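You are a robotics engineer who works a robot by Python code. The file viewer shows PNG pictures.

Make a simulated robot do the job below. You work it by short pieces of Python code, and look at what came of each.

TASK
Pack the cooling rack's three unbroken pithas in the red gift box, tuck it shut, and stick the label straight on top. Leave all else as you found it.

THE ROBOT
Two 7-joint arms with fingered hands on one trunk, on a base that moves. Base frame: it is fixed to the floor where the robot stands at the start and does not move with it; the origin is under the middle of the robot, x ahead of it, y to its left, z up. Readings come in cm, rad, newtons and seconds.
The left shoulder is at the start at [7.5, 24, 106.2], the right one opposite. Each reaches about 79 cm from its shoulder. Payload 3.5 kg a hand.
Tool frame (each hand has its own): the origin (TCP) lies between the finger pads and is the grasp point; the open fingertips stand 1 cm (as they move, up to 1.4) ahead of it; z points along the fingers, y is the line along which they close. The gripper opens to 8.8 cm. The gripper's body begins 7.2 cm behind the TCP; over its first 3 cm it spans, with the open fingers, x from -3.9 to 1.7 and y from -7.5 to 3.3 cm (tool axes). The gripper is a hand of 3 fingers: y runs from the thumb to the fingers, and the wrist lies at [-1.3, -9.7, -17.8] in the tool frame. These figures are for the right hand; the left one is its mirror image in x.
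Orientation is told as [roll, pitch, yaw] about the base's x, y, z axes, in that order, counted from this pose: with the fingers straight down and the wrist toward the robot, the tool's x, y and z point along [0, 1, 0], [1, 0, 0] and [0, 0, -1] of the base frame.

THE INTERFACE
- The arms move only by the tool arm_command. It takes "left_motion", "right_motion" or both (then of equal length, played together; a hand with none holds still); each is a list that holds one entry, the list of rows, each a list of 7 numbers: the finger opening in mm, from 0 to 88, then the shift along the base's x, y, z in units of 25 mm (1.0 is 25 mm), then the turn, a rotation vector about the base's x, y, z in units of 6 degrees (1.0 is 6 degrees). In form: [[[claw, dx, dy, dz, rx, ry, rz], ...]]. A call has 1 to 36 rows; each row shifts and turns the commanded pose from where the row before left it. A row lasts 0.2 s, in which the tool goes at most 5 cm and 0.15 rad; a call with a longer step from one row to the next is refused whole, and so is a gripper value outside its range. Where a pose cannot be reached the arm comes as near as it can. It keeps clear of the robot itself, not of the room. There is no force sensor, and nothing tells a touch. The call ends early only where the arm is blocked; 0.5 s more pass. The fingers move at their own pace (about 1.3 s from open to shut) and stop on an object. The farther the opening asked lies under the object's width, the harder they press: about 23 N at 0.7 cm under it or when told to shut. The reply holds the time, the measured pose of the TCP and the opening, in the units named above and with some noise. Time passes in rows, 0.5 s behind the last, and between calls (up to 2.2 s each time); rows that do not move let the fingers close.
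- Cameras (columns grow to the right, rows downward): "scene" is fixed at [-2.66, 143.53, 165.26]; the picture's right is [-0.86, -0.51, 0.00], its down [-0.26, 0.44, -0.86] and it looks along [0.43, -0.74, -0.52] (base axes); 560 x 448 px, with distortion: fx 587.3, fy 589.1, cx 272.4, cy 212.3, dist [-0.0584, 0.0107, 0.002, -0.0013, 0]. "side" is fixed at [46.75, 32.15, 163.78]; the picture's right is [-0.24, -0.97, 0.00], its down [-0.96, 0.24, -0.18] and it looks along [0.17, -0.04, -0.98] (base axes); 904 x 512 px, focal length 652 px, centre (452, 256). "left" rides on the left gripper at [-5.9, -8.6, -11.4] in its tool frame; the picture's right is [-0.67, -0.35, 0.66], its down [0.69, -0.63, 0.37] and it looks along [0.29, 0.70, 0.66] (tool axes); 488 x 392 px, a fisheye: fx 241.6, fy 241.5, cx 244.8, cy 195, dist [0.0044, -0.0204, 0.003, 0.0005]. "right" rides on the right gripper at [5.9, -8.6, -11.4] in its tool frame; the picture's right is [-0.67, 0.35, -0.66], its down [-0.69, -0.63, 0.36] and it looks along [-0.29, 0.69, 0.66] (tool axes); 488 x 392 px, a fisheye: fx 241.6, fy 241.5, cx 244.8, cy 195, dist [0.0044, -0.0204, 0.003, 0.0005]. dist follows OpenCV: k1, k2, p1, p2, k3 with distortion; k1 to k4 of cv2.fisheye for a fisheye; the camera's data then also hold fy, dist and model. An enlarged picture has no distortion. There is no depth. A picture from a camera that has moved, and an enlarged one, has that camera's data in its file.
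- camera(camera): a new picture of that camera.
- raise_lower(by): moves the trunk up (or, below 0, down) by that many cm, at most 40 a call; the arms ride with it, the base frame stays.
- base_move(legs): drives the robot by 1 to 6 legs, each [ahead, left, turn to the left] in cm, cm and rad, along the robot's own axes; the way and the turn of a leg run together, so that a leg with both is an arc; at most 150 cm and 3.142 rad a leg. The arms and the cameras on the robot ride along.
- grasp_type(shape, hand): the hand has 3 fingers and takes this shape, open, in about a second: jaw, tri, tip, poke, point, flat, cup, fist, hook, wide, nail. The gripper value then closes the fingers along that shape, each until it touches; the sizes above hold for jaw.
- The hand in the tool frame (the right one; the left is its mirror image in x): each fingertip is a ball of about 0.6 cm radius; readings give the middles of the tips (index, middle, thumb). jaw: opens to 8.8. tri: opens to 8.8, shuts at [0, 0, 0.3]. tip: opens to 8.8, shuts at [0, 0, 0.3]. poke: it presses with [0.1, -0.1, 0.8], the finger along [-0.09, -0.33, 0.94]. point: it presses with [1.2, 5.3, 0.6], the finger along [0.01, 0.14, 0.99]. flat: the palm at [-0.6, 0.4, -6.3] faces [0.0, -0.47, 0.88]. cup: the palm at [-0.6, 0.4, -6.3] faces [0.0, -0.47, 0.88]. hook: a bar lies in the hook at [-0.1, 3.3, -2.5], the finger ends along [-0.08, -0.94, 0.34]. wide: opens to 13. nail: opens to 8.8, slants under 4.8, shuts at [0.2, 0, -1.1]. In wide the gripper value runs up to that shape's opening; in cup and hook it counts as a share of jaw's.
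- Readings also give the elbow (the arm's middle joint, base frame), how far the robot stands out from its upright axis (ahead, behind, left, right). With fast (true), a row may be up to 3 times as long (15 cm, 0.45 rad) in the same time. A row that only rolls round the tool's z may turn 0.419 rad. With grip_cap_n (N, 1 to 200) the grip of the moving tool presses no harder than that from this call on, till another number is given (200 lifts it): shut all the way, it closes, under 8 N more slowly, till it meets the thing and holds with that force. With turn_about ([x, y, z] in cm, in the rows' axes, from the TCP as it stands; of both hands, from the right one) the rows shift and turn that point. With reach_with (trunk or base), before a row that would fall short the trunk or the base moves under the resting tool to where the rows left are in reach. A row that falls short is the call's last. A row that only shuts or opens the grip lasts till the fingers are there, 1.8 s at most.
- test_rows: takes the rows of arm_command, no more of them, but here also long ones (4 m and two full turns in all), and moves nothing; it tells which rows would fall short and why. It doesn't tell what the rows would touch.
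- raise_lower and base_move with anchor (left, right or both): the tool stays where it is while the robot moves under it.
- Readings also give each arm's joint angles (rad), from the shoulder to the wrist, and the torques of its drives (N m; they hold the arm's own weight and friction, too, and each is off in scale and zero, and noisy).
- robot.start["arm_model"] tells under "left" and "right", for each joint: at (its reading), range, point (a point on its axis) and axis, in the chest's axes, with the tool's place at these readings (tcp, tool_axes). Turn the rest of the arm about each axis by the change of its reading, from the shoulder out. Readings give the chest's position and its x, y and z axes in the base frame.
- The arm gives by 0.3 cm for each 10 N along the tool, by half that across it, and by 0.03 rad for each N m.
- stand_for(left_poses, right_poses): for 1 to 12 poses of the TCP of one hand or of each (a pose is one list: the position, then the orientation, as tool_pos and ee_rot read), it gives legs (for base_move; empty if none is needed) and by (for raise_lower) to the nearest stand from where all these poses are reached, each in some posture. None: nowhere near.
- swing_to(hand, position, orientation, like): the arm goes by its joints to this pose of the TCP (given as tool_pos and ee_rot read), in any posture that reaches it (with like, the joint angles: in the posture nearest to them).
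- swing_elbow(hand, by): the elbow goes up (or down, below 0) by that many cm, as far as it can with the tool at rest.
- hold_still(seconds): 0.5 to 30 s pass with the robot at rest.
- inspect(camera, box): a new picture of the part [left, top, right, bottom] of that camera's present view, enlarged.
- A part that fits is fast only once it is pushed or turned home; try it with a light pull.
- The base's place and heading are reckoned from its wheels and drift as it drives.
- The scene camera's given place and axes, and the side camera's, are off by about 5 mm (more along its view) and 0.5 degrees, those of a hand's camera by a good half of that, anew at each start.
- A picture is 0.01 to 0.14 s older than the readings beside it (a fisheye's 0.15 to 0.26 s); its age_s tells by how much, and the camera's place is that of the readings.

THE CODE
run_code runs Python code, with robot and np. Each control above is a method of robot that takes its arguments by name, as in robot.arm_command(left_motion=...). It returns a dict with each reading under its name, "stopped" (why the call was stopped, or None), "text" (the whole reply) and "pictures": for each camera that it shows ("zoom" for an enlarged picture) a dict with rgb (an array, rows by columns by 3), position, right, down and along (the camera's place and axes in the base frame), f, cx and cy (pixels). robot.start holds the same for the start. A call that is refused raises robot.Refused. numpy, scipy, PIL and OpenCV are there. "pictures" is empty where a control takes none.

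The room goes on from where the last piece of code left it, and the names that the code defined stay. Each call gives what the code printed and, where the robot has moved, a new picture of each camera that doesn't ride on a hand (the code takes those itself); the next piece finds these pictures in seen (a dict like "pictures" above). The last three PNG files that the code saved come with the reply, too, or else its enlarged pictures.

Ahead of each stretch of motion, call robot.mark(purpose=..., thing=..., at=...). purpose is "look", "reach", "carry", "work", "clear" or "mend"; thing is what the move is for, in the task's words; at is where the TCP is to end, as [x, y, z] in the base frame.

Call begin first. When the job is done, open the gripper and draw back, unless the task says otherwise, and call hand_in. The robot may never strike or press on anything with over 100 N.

Request:
begin()

```text
The code runs in /workdir/runs/start0.
t: 0.0
left_tool_pos: [38.72, 40.5, 91.66]
left_ee_rot: [-0.002, 0.002, -0.001]
left_width: 8.77
left_shape: jaw
left_fingertips: [[-0.52, 4.98, 0.23], [0.98, 4.99, 0.34], [0.07, -5.02, 0.02]]
left_joint angles: [-0.41, 1.375, 0.829, 2.354, 1.705, -1.457, 0.997]
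left_joint torques: [1.41, 7.28, 4.81, 0.48, -0.16, 0.18, 0.04]
left_elbow: [3.54, 53.77, 103.68]
right_tool_pos: [44.06, 7.7, 98.4]
right_ee_rot: [0.0, 0.002, -0.001]
right_width: 8.76
right_shape: jaw
right_fingertips: [[0.5, 4.93, 0.23], [-0.88, 4.92, 0.2], [-0.03, -5.03, 0.13]]
right_joint angles: [2.501, 0.545, -1.717, 1.923, -2.053, 1.477, -1.646]
right_joint torques: [9.76, 5.67, 3.44, -3.72, -0.53, -0.12, -0.1]
right_elbow: [33.34, -20.11, 127.62]
trunk travel left (down, up): [-15.0, 30.5]
robot x, y, heading: [0.08, -0.04, -0.003]
stands out: [50.4, 23.4, 60.7, 28.9]
chest position: [4.65, 0.2, 106.7]
chest axes: [[0.9696, -0.0005, -0.2446], [0.0, 1.0, -0.0019], [0.2446, 0.0018, 0.9696]]
at 0 s; pictures: scene, side
```

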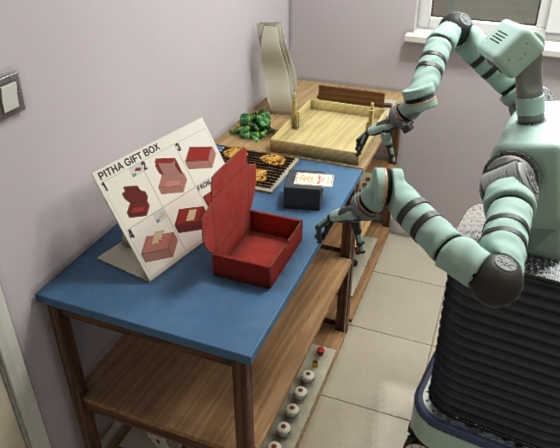

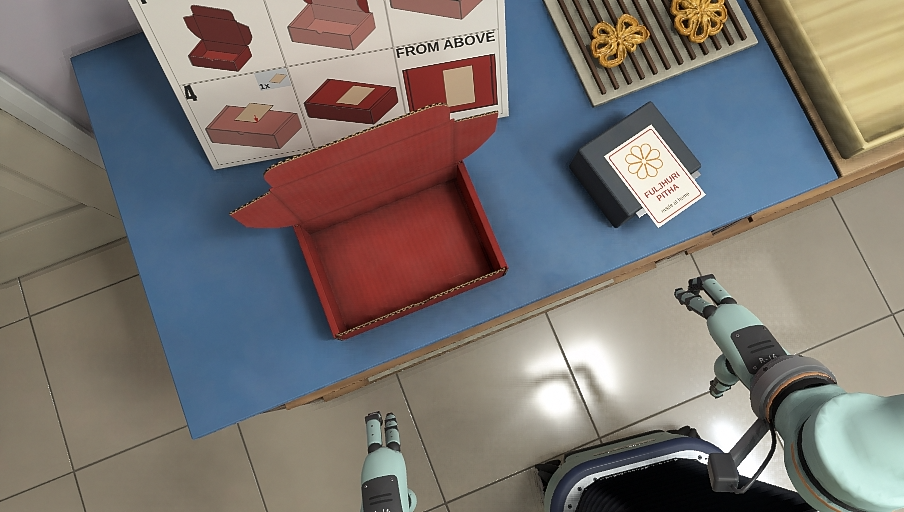

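```python
import numpy as np, cv2
from PIL import Image
print(robot.start.keys())
for k,v in robot.start['pictures'].items():
    print(k,{a:(b if a!='rgb' else b.shape) for a,b in v.items()})
r=robot.inspect(camera='scene',box=[85,110,245,285]); Image.fromarray(r['pictures']['zoom']['rgb']).save('a.png'); print(r['pictures']['zoom']['rgb'].shape)
r=robot.inspect(camera='scene',box=[205,125,345,225]); Image.fromarray(r['pictures']['zoom']['rgb']).save('b.png')
r=robot.inspect(camera='side',box=[140,0,520,180]); Image.fromarray(r['pictures']['zoom']['rgb']).save('c.png')
print(robot.start['arm_model'])
```

```text
dict_keys(['stopped', 'text', 't', 'left_tool_pos', 'left_ee_rot', 'left_width', 'left_shape', 'left_fingertips', 'left_joint angles', 'left_joint torques', 'left_elbow', 'right_tool_pos', 'right_ee_rot', 'right_width', 'right_shape', 'right_fingertips', 'right_joint angles', 'right_joint torques', 'right_elbow', 'trunk travel left (down, up)', 'robot x, y, heading', 'stands out', 'chest position', 'chest axes', 'pictures', 'arm_model'])
scene {'position': array([ -2.66, 143.53, 165.26]), 'right': array([-0.8621, -0.5068,  0.    ]), 'down': array([-0.2614,  0.4446, -0.8567]), 'along': array([ 0.4342, -0.7386, -0.5158]), 'f': 587.3, 'cx': 272.4, 'cy': 212.3, 'fy': 589.1, 'dist': array([-0.0584,  0.0107,  0.002 , -0.0013,  0.    ]), 'model': 'radial', 'age_s': 0.11, 'rgb': (448, 560, 3)}
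right {'position': array([ 35.36,  13.29, 109.9 ]), 'right': array([ 0.3489, -0.6697,  0.6556]), 'down': array([-0.6287, -0.686 , -0.3663]), 'along': array([ 0.6951, -0.2843, -0.6604]), 'f': 241.6, 'cx': 244.8, 'cy': 195.0, 'fy': 241.5, 'dist': array([ 0.0044, -0.0204,  0.003 ,  0.0005]), 'model': 'fisheye', 'age_s': 0.21, 'rgb': (392, 488, 3)}
left {'position': array([ 30.17,  34.73, 103.06]), 'right': array([-0.3509, -0.6708, -0.6533]), 'down': array([-0.629 ,  0.6858, -0.3663]), 'along': array([ 0.6937,  0.2824, -0.6625]), 'f': 241.6, 'cx': 244.8, 'cy': 195.0, 'fy': 241.5, 'dist': array([ 0.0044, -0.0204,  0.003 ,  0.0005]), 'model': 'fisheye', 'age_s': 0.231, 'rgb': (392, 488, 3)}
side {'position': array([ 46.75,  32.15, 163.78]), 'right': array([-0.2411, -0.9705,  0.    ]), 'down': array([-0.9551,  0.2373, -0.1777]), 'along': array([ 0.1724, -0.0428, -0.9841]), 'f': 651.5, 'cx': 452.0, 'cy': 256.0, 'age_s': 0.064, 'rgb': (512, 904, 3)}
(445, 560, 3)
{'left': {'at': [-0.41085, 1.37462, 0.82833, 2.35445, 1.70554, -1.457, 0.99641], 'range': [[-1.15192, 2.96706], [-0.40143, 2.56563], [-2.56563, 2.56563], [0.03491, 2.51327], [-2.86234, 2.86234], [-2.86234, 2.86234], [-3.00197, 3.00197]], 'point': [[3.66, 17.1, 0.09], [2.86, 23.79, 0.26], [1.15, 32.55, -1.15], [-0.33, 53.67, -3.23], [7.98, 51.43, 1.0], [22.67, 41.42, 8.87], [26.96, 41.43, 5.43]], 'axis': [[0.0013, -0.9548, -0.2972], [0.9178, 0.1192, -0.3788], [0.1902, -0.9693, 0.1559], [0.4405, -0.0576, -0.8959], [-0.7557, 0.5148, -0.4047], [-0.845, -0.4698, -0.2554], [-0.78, -0.0017, 0.6257]], 'slides': [False, False, False, False, False, False, False], 'tcp': [36.45, 40.2, -5.98], 'tool_axes': [[0.0, 1.0, 0.0028], [0.9692, -0.0007, 0.2464], [0.2464, 0.0027, -0.9692]]}, 'right': {'at': [2.50158, 0.54472, -1.71793, 1.92405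, -2.05251, 1.47637, -1.64619], 'range': [[-1.15192, 2.96706], [-0.40143, 2.56563], [-2.56563, 2.56563], [0.03491, 2.51327], [-2.86234, 2.86234], [-2.86234, 2.86234], [-3.00197, 3.00197]], 'point': [[3.68, -17.5, 0.03], [4.86, -23.18, 3.45], [10.07, -23.21, 10.83], [22.99, -20.53, 27.52], [25.23, -11.44, 25.42], [26.11, 5.87, 16.62], [30.39, 5.89, 13.17]], 'axis': [[-0.0004, -0.9559, 0.2938], [0.8038, -0.1751, -0.5686], [0.5771, -0.0027, 0.8167], [-0.7739, 0.3176, 0.5479], [0.0451, 0.8906, -0.4525], [-0.1517, 0.0683, -0.9861], [0.7791, 0.0023, -0.627]], 'slides': [False, False, False, False, False, False, False], 'tcp': [39.85, 7.19, 1.75], 'tool_axes': [[-0.0004, 1.0, 0.0031], [0.9696, -0.0004, 0.2449], [0.2449, 0.0031, -0.9696]]}}
at 0 s; pictures: a.png, b.png, c.png
```

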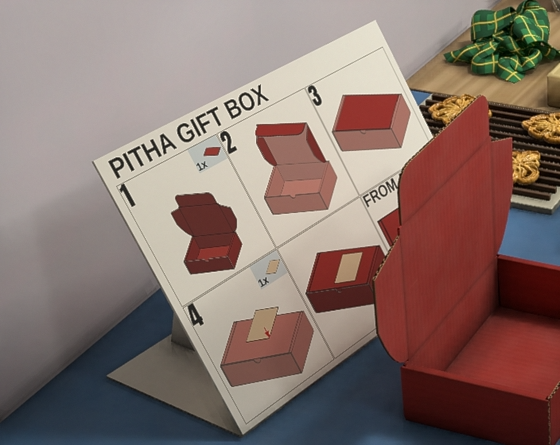

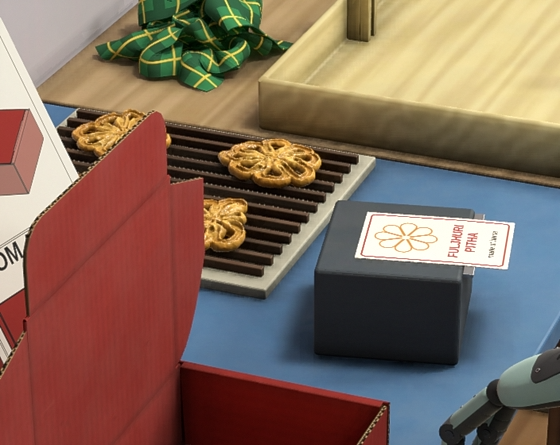

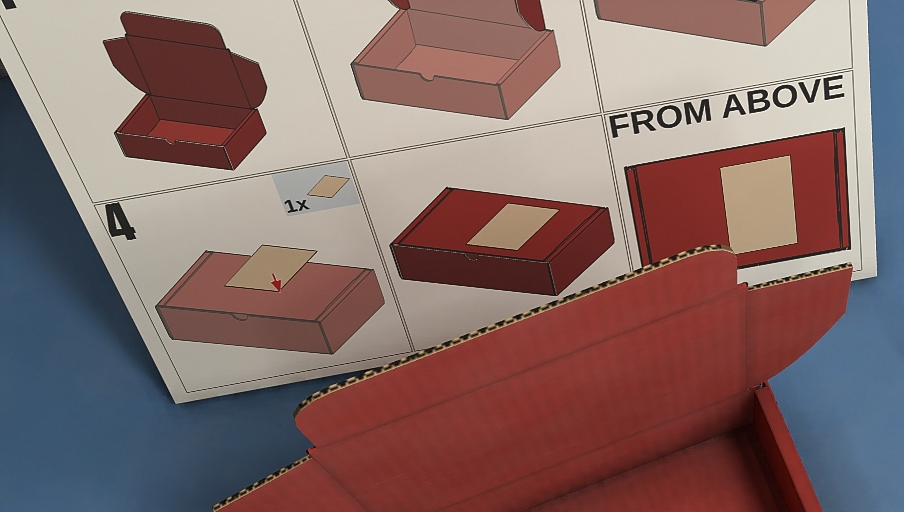

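```python
def save(p,n,s=1):
    im=Image.fromarray(p['rgb'])
    if s!=1: im=im.resize((int(im.width*s),int(im.height*s)),Image.BICUBIC)
    im.save(n)
save(robot.start['pictures']['left'],'a.png',2);save(robot.start['pictures']['right'],'b.png',2)
r=robot.inspect(camera='side',box=[210,90,530,350]); save(r['pictures']['zoom'],'c.png')
print({a:(b if a!='rgb' else b.shape) for a,b in r['pictures']['zoom'].items()})
```

```text
{'position': array([ 46.75,  32.15, 163.78]), 'right': array([-0.2411, -0.9705,  0.    ]), 'down': array([-0.9551,  0.2373, -0.1777]), 'along': array([ 0.1724, -0.0428, -0.9841]), 'f': 1282.9, 'cx': 613.5, 'cy': 326.9, 'age_s': 0.064, 'rgb': (512, 904, 3)}
at 0 s; pictures: a.png, b.png, c.png
```

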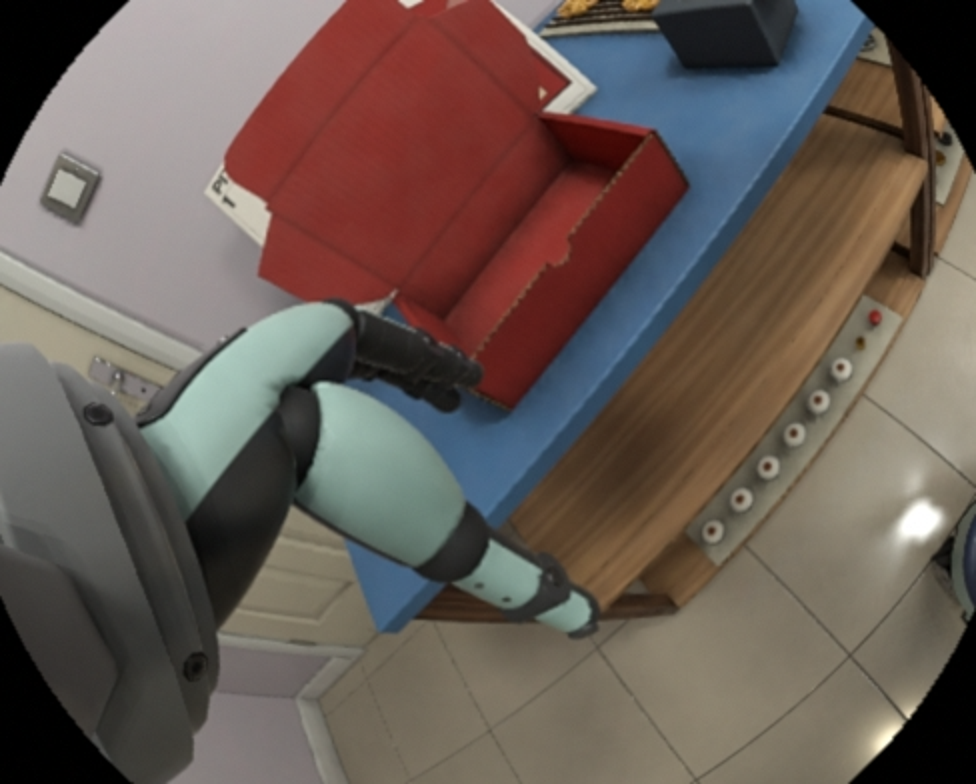

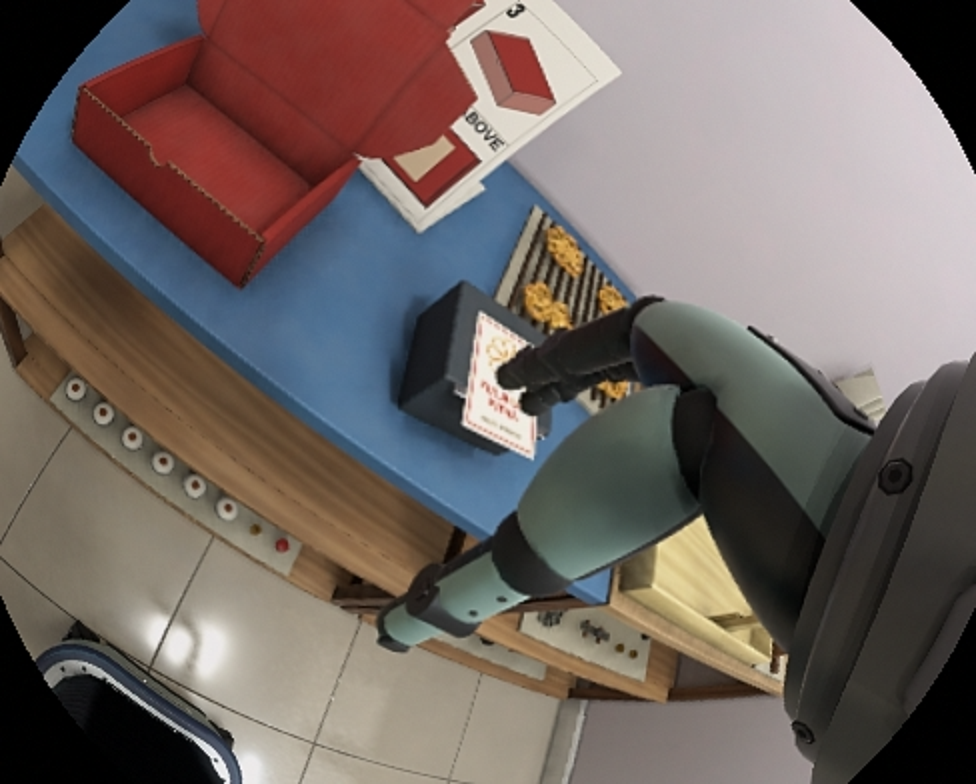

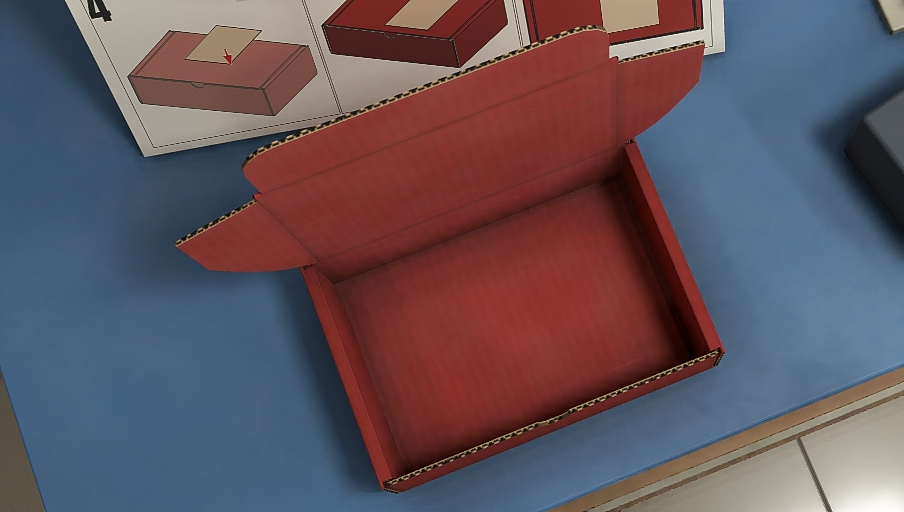

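```python
Z={}
def zoom(cam,box,n=None,key=None):
    p=robot.inspect(camera=cam,box=box)['pictures']['zoom']
    if n: save(p,n)
    if key: Z[key]=p
    return p
p=zoom('side',[560,0,760,112],'a.png','side_rack')
p=zoom('right',[240,95,330,215],'b.png','right_rack'); save(p,'b.png',2)
p=zoom('scene',[210,135,310,205],'c.png','scene_rack'); save(p,'c.png',1.6)
```

```text
at 0 s; pictures: a.png, b.png, c.png
```

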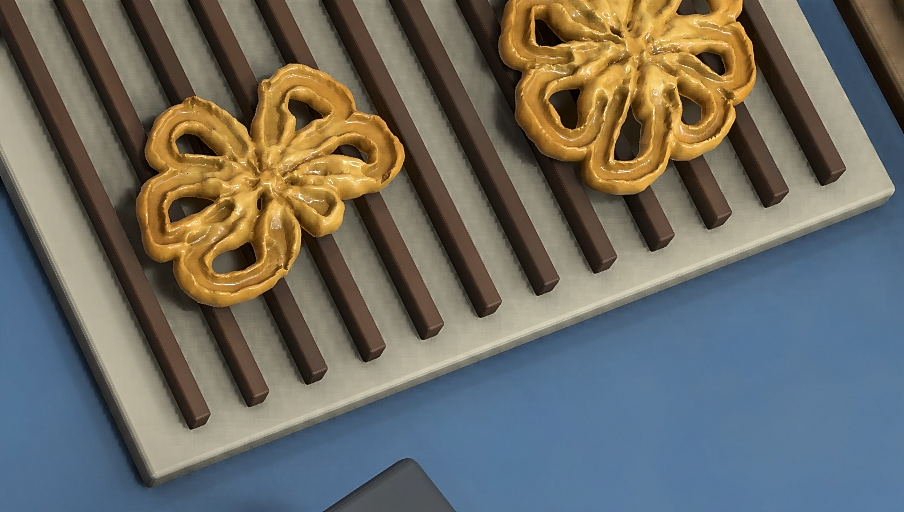

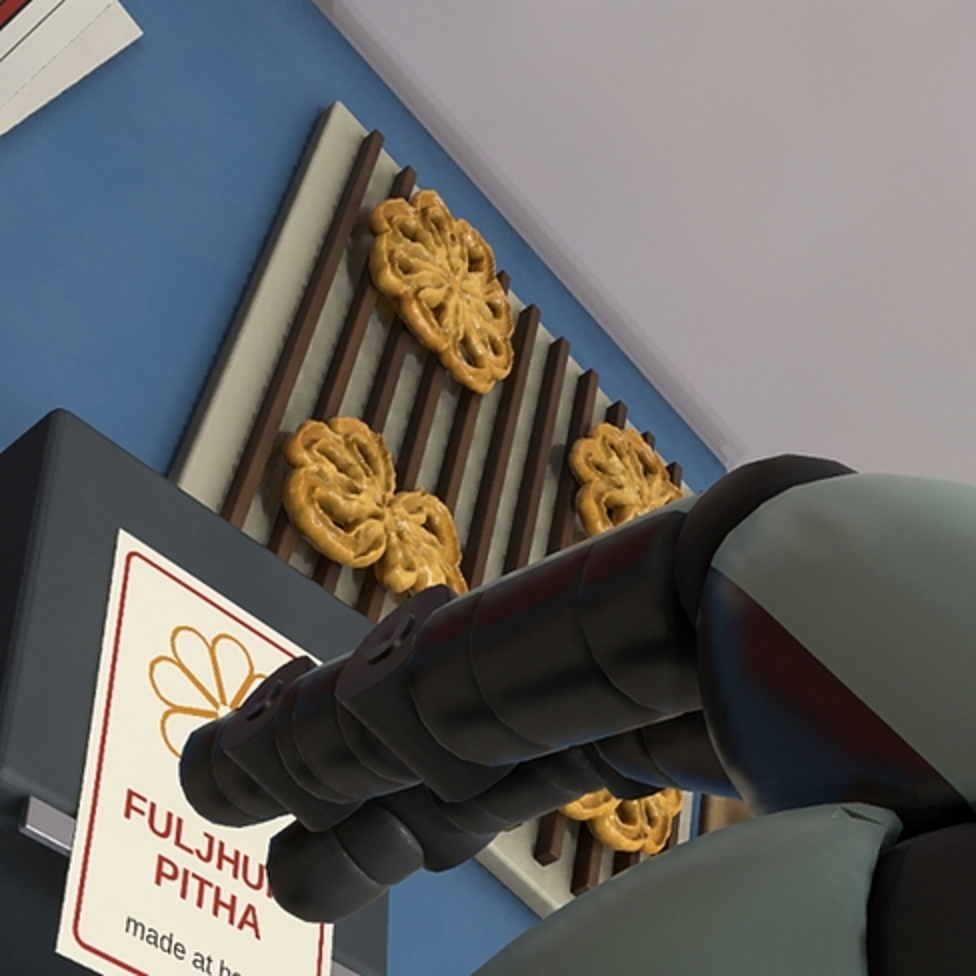

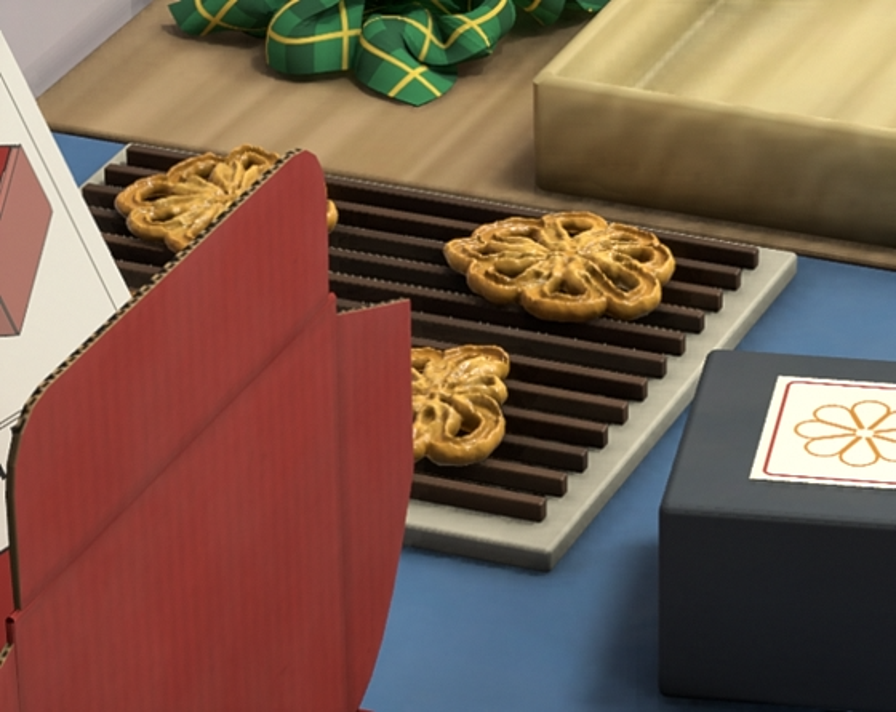

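```python
from scipy.spatial.transform import Rotation as Rot
from scipy.optimize import least_squares
np.set_printoptions(precision=2,suppress=True,linewidth=160)
def ray(p,u,v):
    fy=p.get('fy',p['f']); K=np.array([[p['f'],0,p['cx']],[0,fy,p['cy']],[0,0,1.]])
    m=p.get('model')
    pt=np.array([[[u,v]]],float)
    if m=='fisheye': x,y=cv2.fisheye.undistortPoints(pt,K,np.array(p['dist'],float))[0,0]
    elif m=='radial': x,y=cv2.undistortPoints(pt,K,np.array(p['dist'],float))[0,0]
    else: x,y=(u-p['cx'])/p['f'],(v-p['cy'])/fy
    d=x*np.array(p['right'])+y*np.array(p['down'])+np.array(p['along'])
    return np.array(p['position'],float),d/np.linalg.norm(d)
def proj(p,P):
    P=np.atleast_2d(np.array(P,float))-p['position']
    c=np.stack([P@p['right'],P@p['down'],P@p['along']],1)
    fy=p.get('fy',p['f']); K=np.array([[p['f'],0,p['cx']],[0,fy,p['cy']],[0,0,1.]]); m=p.get('model')
    if m=='fisheye':
        r=np.hypot(c[:,0],c[:,1]); th=np.arctan2(r,c[:,2]); k=p['dist']
        td=th*(1+k[0]*th**2+k[1]*th**4+k[2]*th**6+k[3]*th**8)
        return np.stack([p['cx']+p['f']*td*c[:,0]/r,p['cy']+fy*td*c[:,1]/r],1)
    if m=='radial': return cv2.projectPoints(c,np.zeros(3),np.zeros(3),K,np.array(p['dist'],float))[0][:,0]
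    return np.stack([p['cx']+p['f']*c[:,0]/c[:,2],p['cy']+fy*c[:,1]/c[:,2]],1)
def onz(p,u,v,z):
    o,d=ray(p,u,v); return o+d*(z-o[2])/d[2]
def tri(*obs):
    A=np.zeros((3,3));b=np.zeros(3);rs=[]
    for p,u,v in obs:
        o,d=ray(p,u,v);M=np.eye(3)-np.outer(d,d);A+=M;b+=M@o;rs.append((o,M))
    X=np.linalg.solve(A,b)
    return X,np.array([np.linalg.norm(M@(X-o)) for o,M in rs])
Z['side_box']=zoom('side',[210,90,530,350])
p=zoom('scene',[190,140,320,300],key='scene_box'); save(p,'a.png',2)
p=zoom('left',[100,0,360,220],key='left_box'); save(p,'b.png',2)
p=zoom('right',[20,0,260,160],key='right_box'); save(p,'c.png',2)
```

```text
at 0 s; pictures: a.png, b.png, c.png
```

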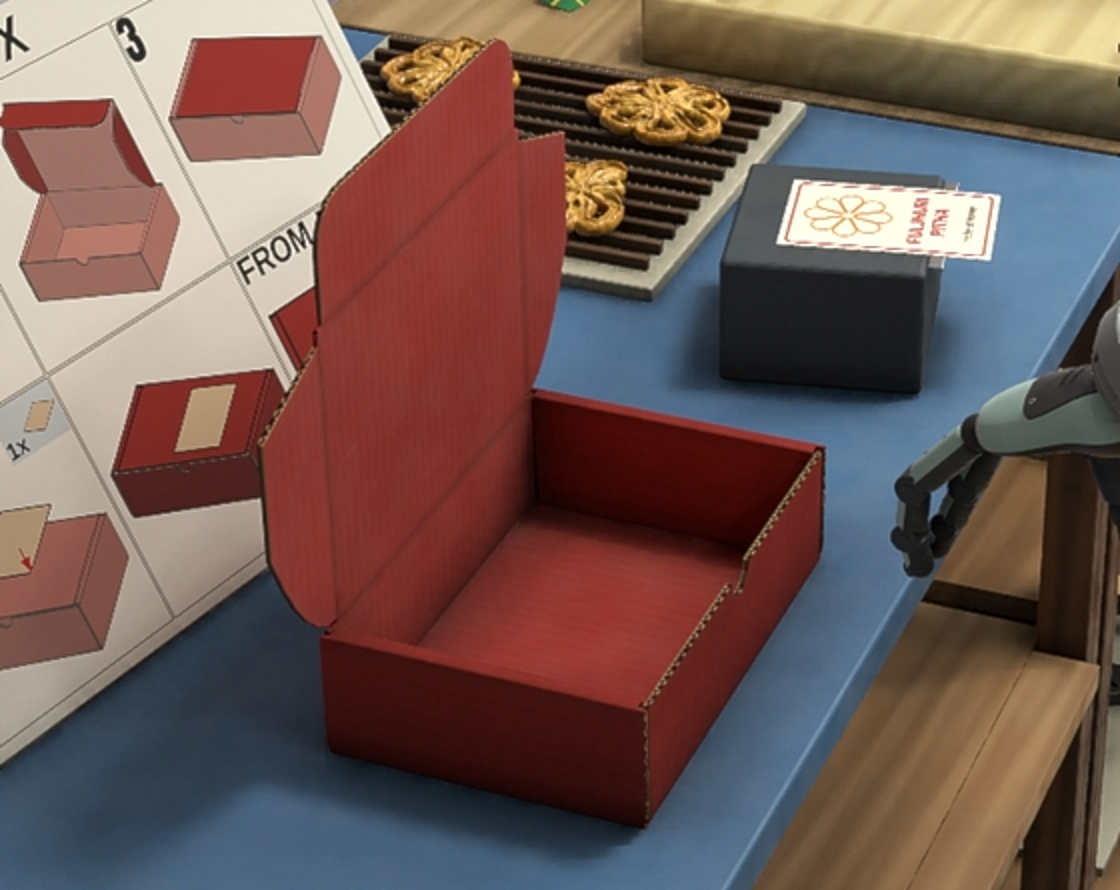

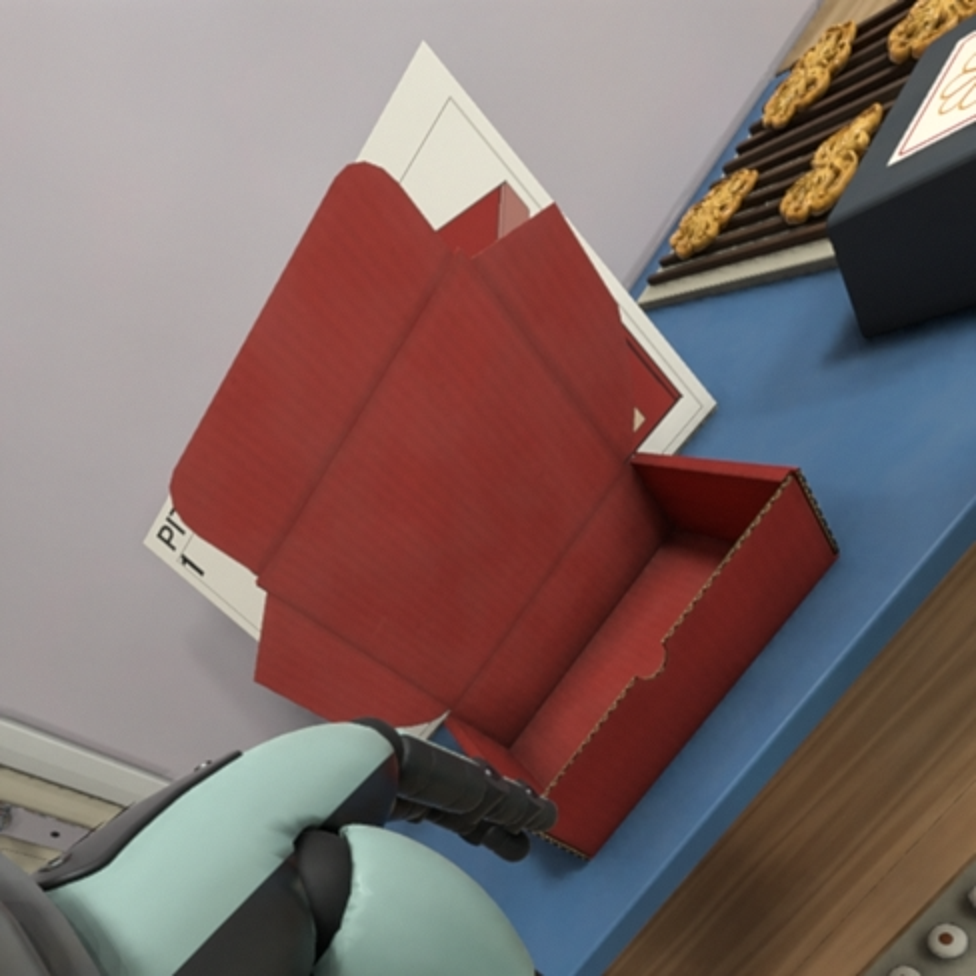

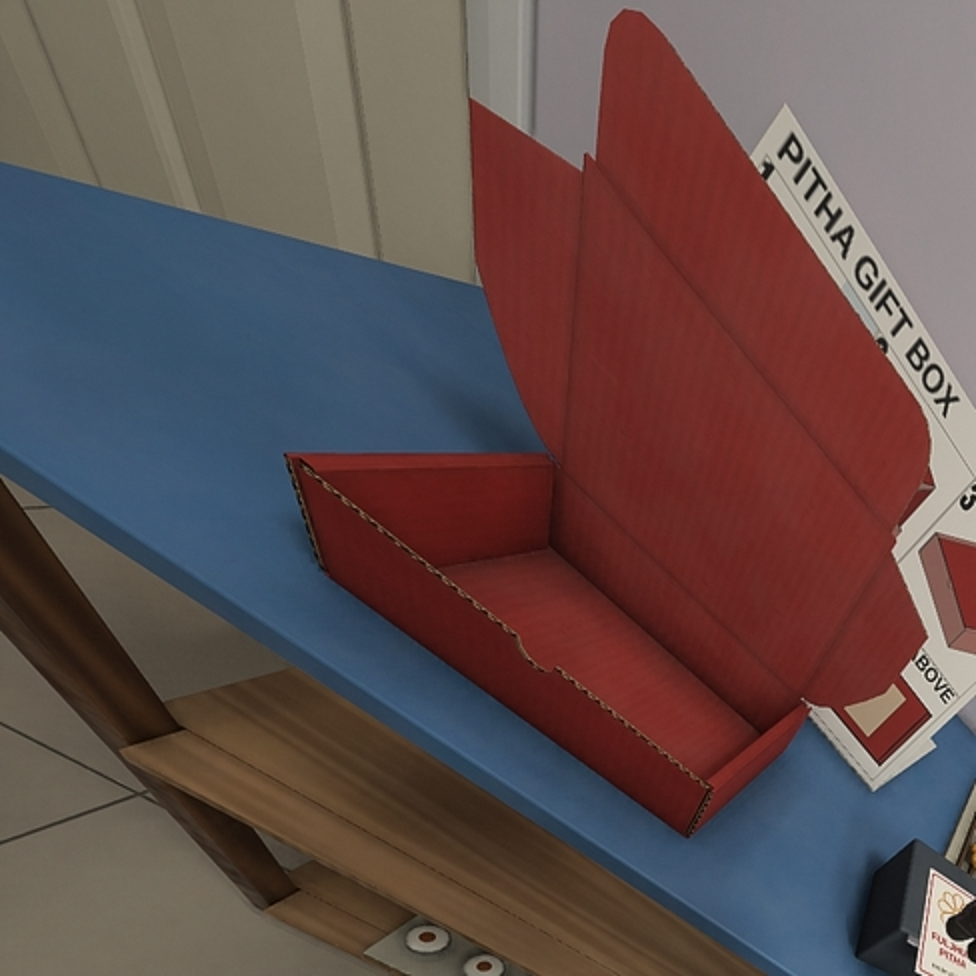

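```python
S,C,L,Rr=Z['side_box'],Z['scene_box'],Z['left_box'],Z['right_box']
def h(p,u,v,s=2): return (p,(u+.5)/s-.5,(v+.5)/s-.5)
pts={
'FL top':[(S,384,486),h(C,645,708),h(Rr,286,454)],
'FR top':[(S,724,351),h(C,824,448),h(L,797,468),h(Rr,713,788)],
'FL bot':[h(C,645,827),h(L,591,858),h(Rr,324,572),(S,396,493)],
'FR bot':[h(C,822,551),h(L,839,552),h(Rr,689,838),(S,718,366)],
'BL top out':[(S,302,267),h(C,321,638)],
'BR top':[(S,634,141),h(L,636,454),h(Rr,808,705),h(C,537,389)],
'BR floor in':[(S,620,179),h(C,537,505),h(L,670,533)],
'BL floor in':[h(Rr,550,548),(S,338,283)],
'Lflap tip':[(S,177,243),h(C,260,443),h(L,254,680),h(Rr,470,98)],
'Rflap tip':[(S,703,42),h(C,564,133),h(L,554,202),h(Rr,927,636)],
'lid L corner':[(S,255,195),h(C,315,332),h(L,257,584),h(Rr,585,153)],
'lid R corner':[(S,617,58),h(C,517,129),h(Rr,900,530)],
'Lflap root':[(S,258,203),h(L,266,591),h(Rr,582,172)],
'Rflap root':[(S,617,63),h(C,520,142),h(L,472,258),h(Rr,893,549)],
'notch':[(S,547,423),h(L,655,677),h(Rr,533,665)],
}
G={}
for k,o in pts.items():
    G[k],e=tri(*o); print(k,G[k],e)
```

```text
FL top [54.87 45.85 82.11] [0.72 0.51 0.47]
FR top [58.43 22.56 82.01] [0.79 0.82 0.43 0.37]
FL bot [54.97 45.84 75.73] [0.5  0.43 0.39 0.52]
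FR bot [58.4  22.42 75.68] [0.7  0.39 0.19 0.8 ]
BL top out [70.57 47.78 80.86] [0.42 0.42]
BR top [73.5  24.85 82.11] [0.83 0.4  0.53 0.88]
BR floor in [73.09 25.86 75.68] [0.84 0.68 0.67]
BL floor in [69.35 46.22 77.17] [0.2 0.2]
Lflap tip [69.59 52.19 94.63] [0.72 0.74 0.28 0.58]
Rflap tip [74.22 20.63 94.57] [0.68 1.08 0.47 0.53]
lid L corner [70.38 46.9  97.19] [0.72 0.85 0.3  0.63]
lid R corner [73.44 26.12 97.34] [0.86 1.08 1.02]
Lflap root [69.53 46.36 97.17] [0.22 0.24 0.2 ]
Rflap root [73.42 25.86 96.55] [0.66 1.09 0.39 0.69]
notch [56.19 34.33 81.58] [0.14 0.2  0.11]
at 0 s; pictures: none, as the robot has not moved
```

```python
def Rtool(rpy):
    R0=np.array([[0,1,0],[1,0,0],[0,0,-1.]]).T
    return Rot.from_euler('xyz',rpy).as_matrix()@R0
def tips(r,hand):
    return np.array(r[hand+'_tool_pos'])+np.array(r[hand+'_fingertips'])@Rtool(r[hand+'_ee_rot']).T
st=robot.start
TL,TR=tips(st,'left'),tips(st,'right'); print(TL,TR)
def draw(p,P,n,s=1,rad=None,lines=None):
    im=cv2.resize(p['rgb'],None,fx=s,fy=s,interpolation=cv2.INTER_CUBIC).copy()
    P=np.atleast_2d(P); uv=proj(p,P)
    for i,(u,v) in enumerate(uv):
        if not np.isfinite(u) or abs(u)>5000 or abs(v)>5000: continue
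        c=(int(round((u+.5)*s-.5)),int(round((v+.5)*s-.5)))
        cv2.circle(im,c,2,(0,255,0),-1)
        if rad: cv2.circle(im,c,int(s*p['f']*rad/np.linalg.norm(P[i]-p['position'])),(0,255,0),1)
    if lines is not None:
        for a,b in lines:
            q=proj(p,np.linspace(a,b,12)); q=((q+.5)*s-.5)
            if np.abs(q).max()<8000: cv2.polylines(im,[np.round(q).astype(np.int32)],False,(0,255,255),1)
    Image.fromarray(im).save(n)
p=zoom('side',[600,250,800,410],key='side_rt'); draw(p,TR,'a.png',1,0.6)
p=zoom('side',[330,400,460,500],key='side_lt'); draw(p,TL,'b.png',1,0.6)
p=zoom('scene',[300,125,410,260],key='scene_t'); draw(p,np.vstack([TL,TR]),'c.png',2,0.6)
print(proj(Z['side_rt'],TR),proj(Z['side_lt'],TL),proj(Z['scene_t'],np.vstack([TL,TR]))*2)
```

```text
[[43.7  39.97 91.42]
 [43.71 41.47 91.31]
 [33.7  40.57 91.65]] [[48.99  8.2  98.16]
 [48.98  6.82 98.19]
 [39.03  7.68 98.28]]
[[375.8  140.41]
 [417.88 130.19]
 [490.47 448.16]] [[418.62  98.57]
 [349.76 115.29]
 [498.41 593.57]] [[372.57 722.92]
 [353.12 746.07]
 [633.8  808.4 ]
 [605.82 178.04]
 [619.43 164.99]
 [844.94 224.96]]
at 0 s; pictures: a.png, b.png, c.png
```

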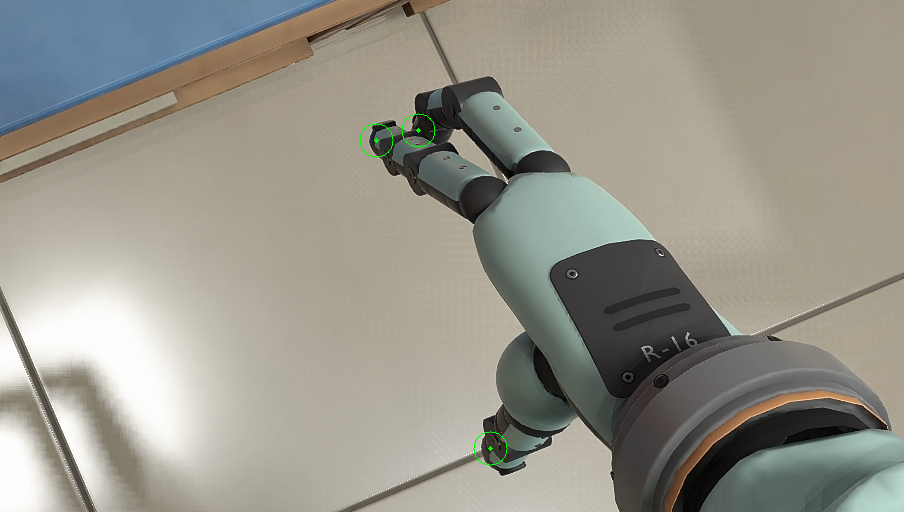

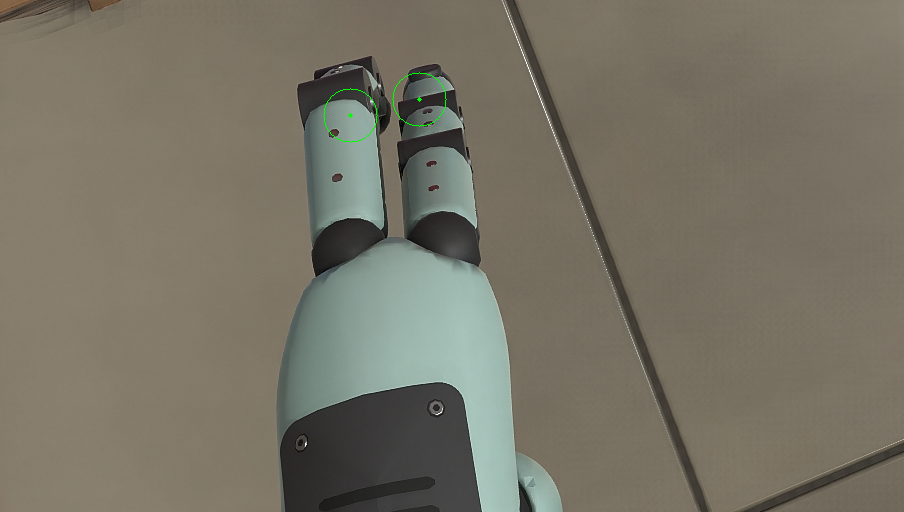

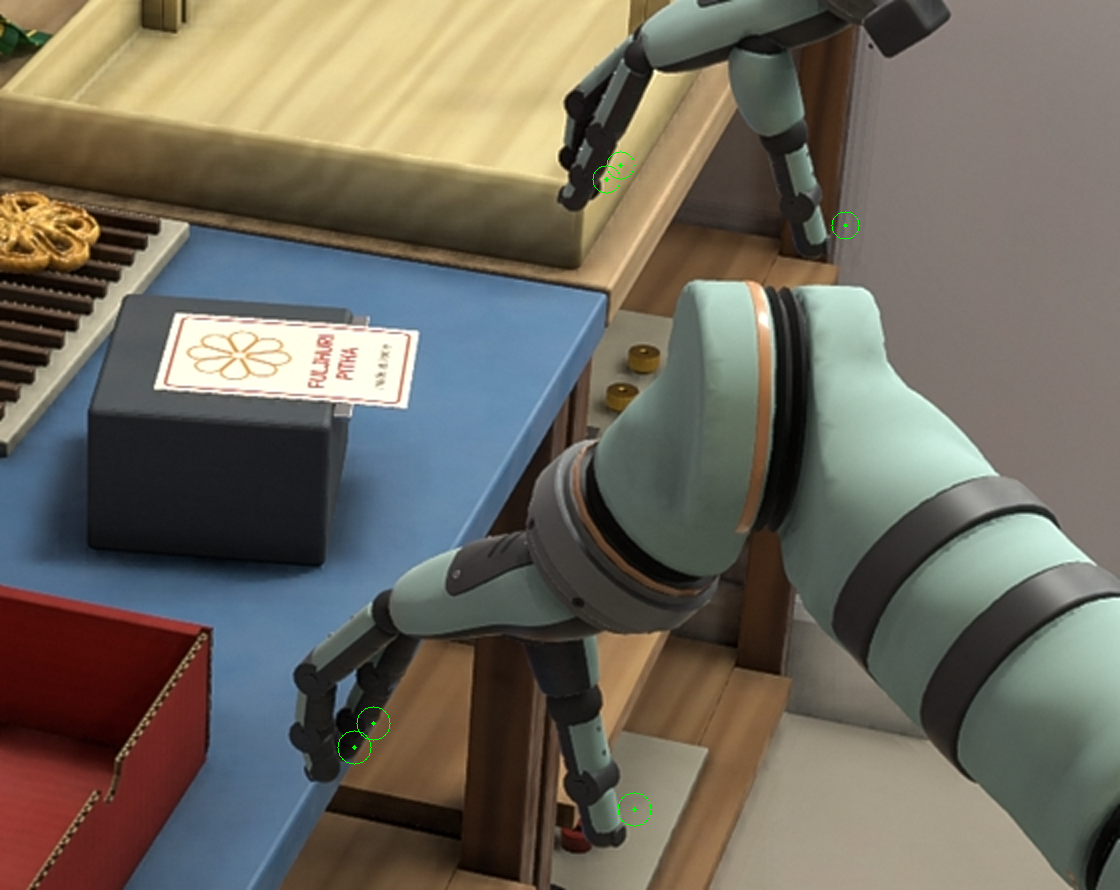

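```python
p=zoom('side',[550,90,730,240],'a.png',key='side_lab')
p=zoom('right',[185,130,295,240],key='right_lab'); save(p,'b.png',2)
p=zoom('left',[310,0,440,50],key='left_lab'); save(p,'c.png',2)
```

```text
at 0 s; pictures: a.png, b.png, c.png
```

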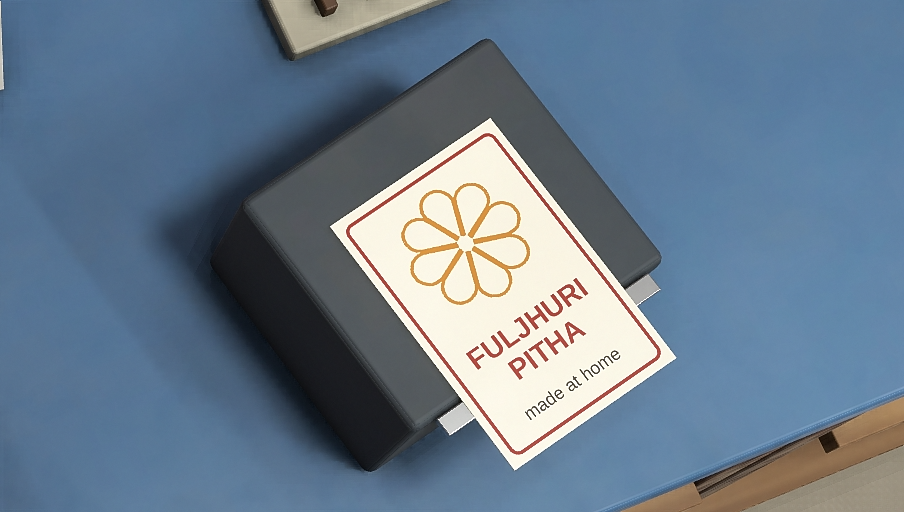

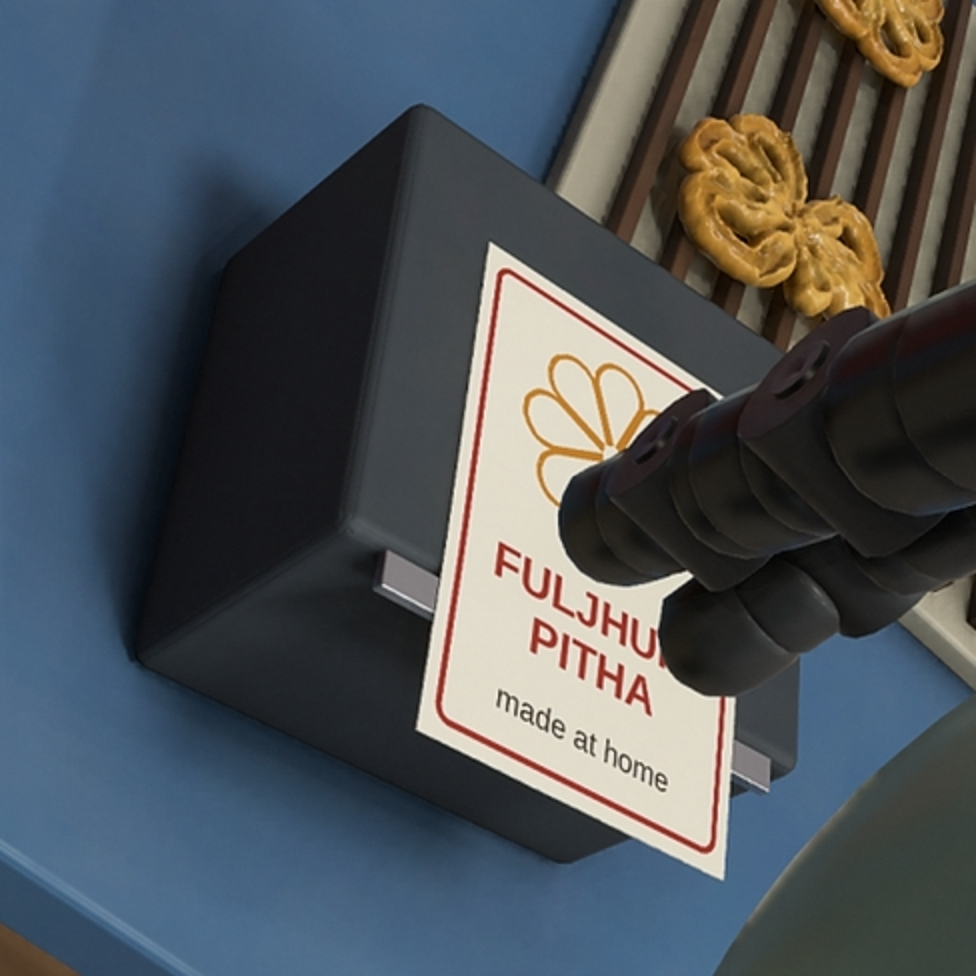

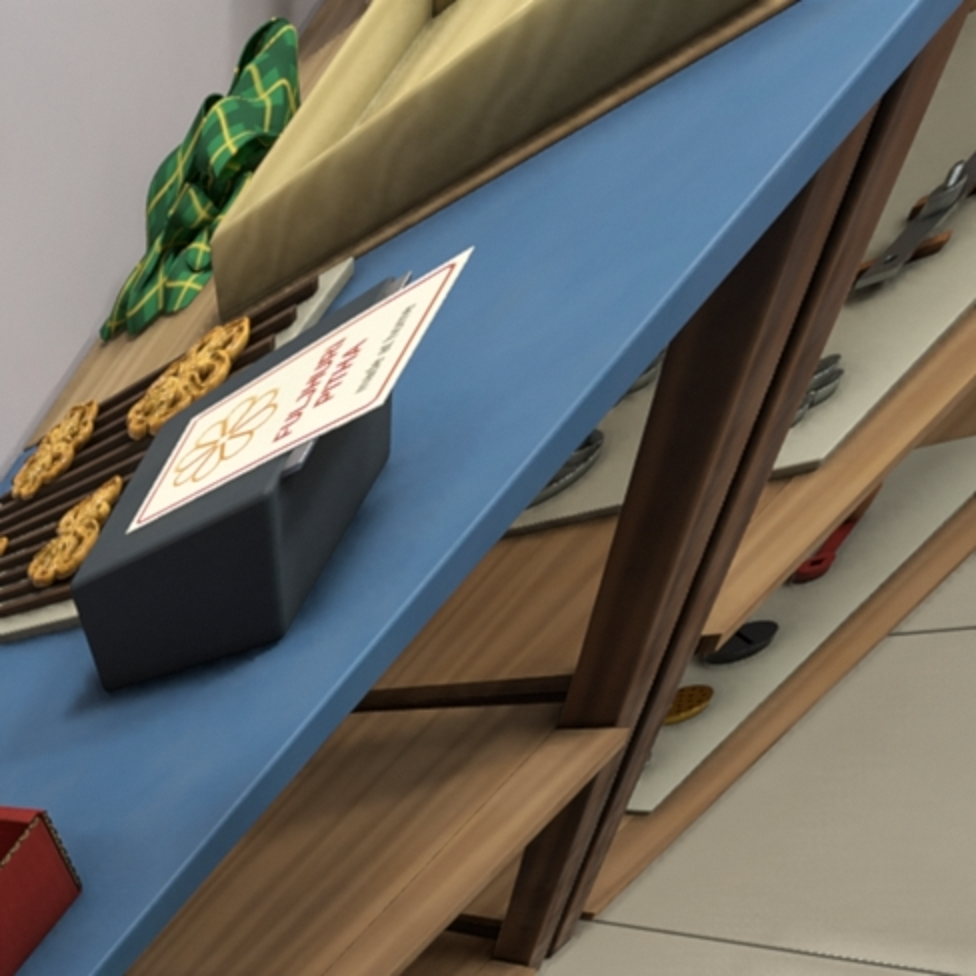

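```python
for k,p in Z.items():
    p['cam']=k.split('_')[0]
    if p['cam'] in('left','right'): p['Rt']=Rtool(st[p['cam']+'_ee_rot'])
P0={k:dict(v,cam=k) for k,v in st['pictures'].items()}
for k in('left','right'): P0[k]['Rt']=Rtool(st[k+'_ee_rot'])
CAL={k:np.zeros(6) for k in('side','scene','left','right')}
def corr(p,cal=None):
    c=(cal or CAL)[p['cam']]; Rt=p.get('Rt',np.eye(3))
    dR=Rot.from_rotvec(Rt@c[3:]).as_matrix()
    q=dict(p); q['position']=np.array(p['position'])+Rt@c[:3]
    for a in('right','down','along'): q[a]=dR@np.array(p[a])
    return q
SL,RL,LL,CT=Z['side_lab'],Z['right_lab'],Z['left_lab'],Z['scene_t']
pts.update({
'lab far L':[(SL,330,226),h(RL,489,241),h(LL,126,533),h(CT,154,389)],
'lab far R':[(SL,492,118),h(CT,176,313)],
'lab near L':[(SL,515,470),h(RL,415,729),h(LL,383,404),h(CT,408,408)],
'lab near R':[(SL,677,356),h(RL,725,881),h(LL,475,246),h(CT,420,330)],
'flower':[(SL,466,243),h(CT,239,355),h(RL,610,453)],
'card BR':[(P0['side'],509,116),h(L,717,404),h(Rr,872,791)],
'card TL':[h(L,143,541),h(Rr,785,103),(P0['scene'],91.5,172.5)],
'rack NR':[(Z['side_rack'],893,190),h(CT,189,224),h(LL,353,257)],
'rack NL':[(Z['side_rack'],150,479),h(C,651,290),h(L,640,300)],
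'broken c':[(Z['side_rack'],270,180),h(Z['right_rack'],388,508),h(Z['scene_rack'],438,397,1.6)],
})
for k in ['BL top out','BL floor in','Lflap root','notch']: G[k+'_o']=pts.pop(k)
known=[(TR[0],(CT,(574+.5)/2-.5,(196+.5)/2-.5)),(TR[2],h(CT,812,243)),(TL[1],h(CT,322,766)),(TL[2],h(CT,604,830)),
       (TR[0],(Z['side_rt'],386,139)),(TR[1],(Z['side_rt'],433,128)),(TL[0],(Z['side_lt'],428,94)),(TL[1],(Z['side_lt'],362,108))]
cams=['side','scene','left','right']
def BA(pts,known,x0=None):
    keys=list(pts)
    X0=np.concatenate([np.zeros(24)]+[tri(*pts[k])[0] for k in keys])
    def res(x):
        cal={c:x[6*i:6*i+6] for i,c in enumerate(cams)}; out=[]
        for c in cams:
            s=1 if c in('side','scene') else .55
            out+=list(cal[c][:3]/(.5*s))+list(cal[c][3:]/(np.radians(.5)*s))
        cache={}
        def e(X,ob,sig):
            p,u,v=ob
            if id(p) not in cache: cache[id(p)]=corr(p,cal)
            q=cache[id(p)]; d=np.linalg.norm(X-q['position'])
            return list((proj(q,X)[0]-[u,v])*d/q['f']/sig)
        for i,k in enumerate(keys):
            for ob in pts[k]: out+=e(x[24+3*i:27+3*i],ob,0.07)
        for X,ob in known: out+=e(X,ob,0.15)
        return np.array(out)
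    s=least_squares(res,X0,loss='soft_l1',f_scale=2,x_scale='jac')
    cal={c:s.x[6*i:6*i+6] for i,c in enumerate(cams)}
    return cal,{k:s.x[24+3*i:27+3*i] for i,k in enumerate(keys)},s
CAL,GG,s=BA(pts,known)
for c in cams: print(c,CAL[c][:3],np.degrees(CAL[c][3:]))
def T(*obs): return tri(*[(corr(p),u,v) for p,u,v in obs])
for k in pts: print(k,*T(*pts[k]))
print(s.fun[-16:]*.15)
```

```text
side [ 0.02  0.16 -0.5 ] [0.11 0.04 0.1 ]
scene [-0.3  -0.51 -0.41] [-0.22 -0.57 -0.56]
left [-0.18 -0.01 -0.16] [ 0.27  0.11 -0.07]
right [0.25 0.39 0.54] [ 0.12  0.02 -0.01]
FL top [54.45 45.29 82.84] [0.   0.02 0.02]
FR top [57.66 22.59 82.91] [0.06 0.12 0.06 0.15]
FL bot [54.5  45.38 76.51] [0.02 0.19 0.07 0.27]
FR bot [57.63 22.48 76.78] [0.07 0.04 0.06 0.09]
BR top [72.46 24.81 82.96] [0.07 0.1  0.11 0.04]
BR floor in [71.95 25.99 77.  ] [0.19 0.02 0.18]
Lflap tip [68.95 51.61 95.01] [0.03 0.07 0.04 0.04]
Rflap tip [73.22 20.65 95.07] [0.08 0.04 0.04 0.04]
lid L corner [69.7  46.39 97.53] [0.02 0.01 0.02 0.01]
lid R corner [72.45 25.94 97.96] [0.07 0.22 0.25]
Rflap root [72.51 25.74 96.97] [0.15 0.05 0.07 0.15]
lab far L [68.51  7.1  83.93] [0.05 0.08 0.06 0.04]
lab far R [71.1   0.11 84.04] [0.03 0.03]
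lab near L [57.9   3.15 83.86] [0.05 0.07 0.02 0.03]
lab near R [60.57 -3.91 83.9 ] [0.07 0.09 0.01 0.08]
flower [66.63  2.47 83.99] [0.02 0.05 0.07]
card BR [79.25 16.24 76.88] [0.03 0.07 0.09]
card TL [ 96.57  56.89 102.66] [0.01 0.03 0.03]
rack NR [ 81.27 -20.76  77.57] [0.05 0.05 0.05]
rack NL [74.01 13.52 86.42] [5.78 3.47 5.39]
broken c [85.59 -1.14 79.18] [0.05 0.08 0.09]
[-0.12  0.13 -0.06  0.02  0.02  0.14  0.01 -0.02  0.16 -0.08  0.01 -0.05  0.03  0.01 -0.04  0.07]
at 0 s; pictures: none, as the robot has not moved
```

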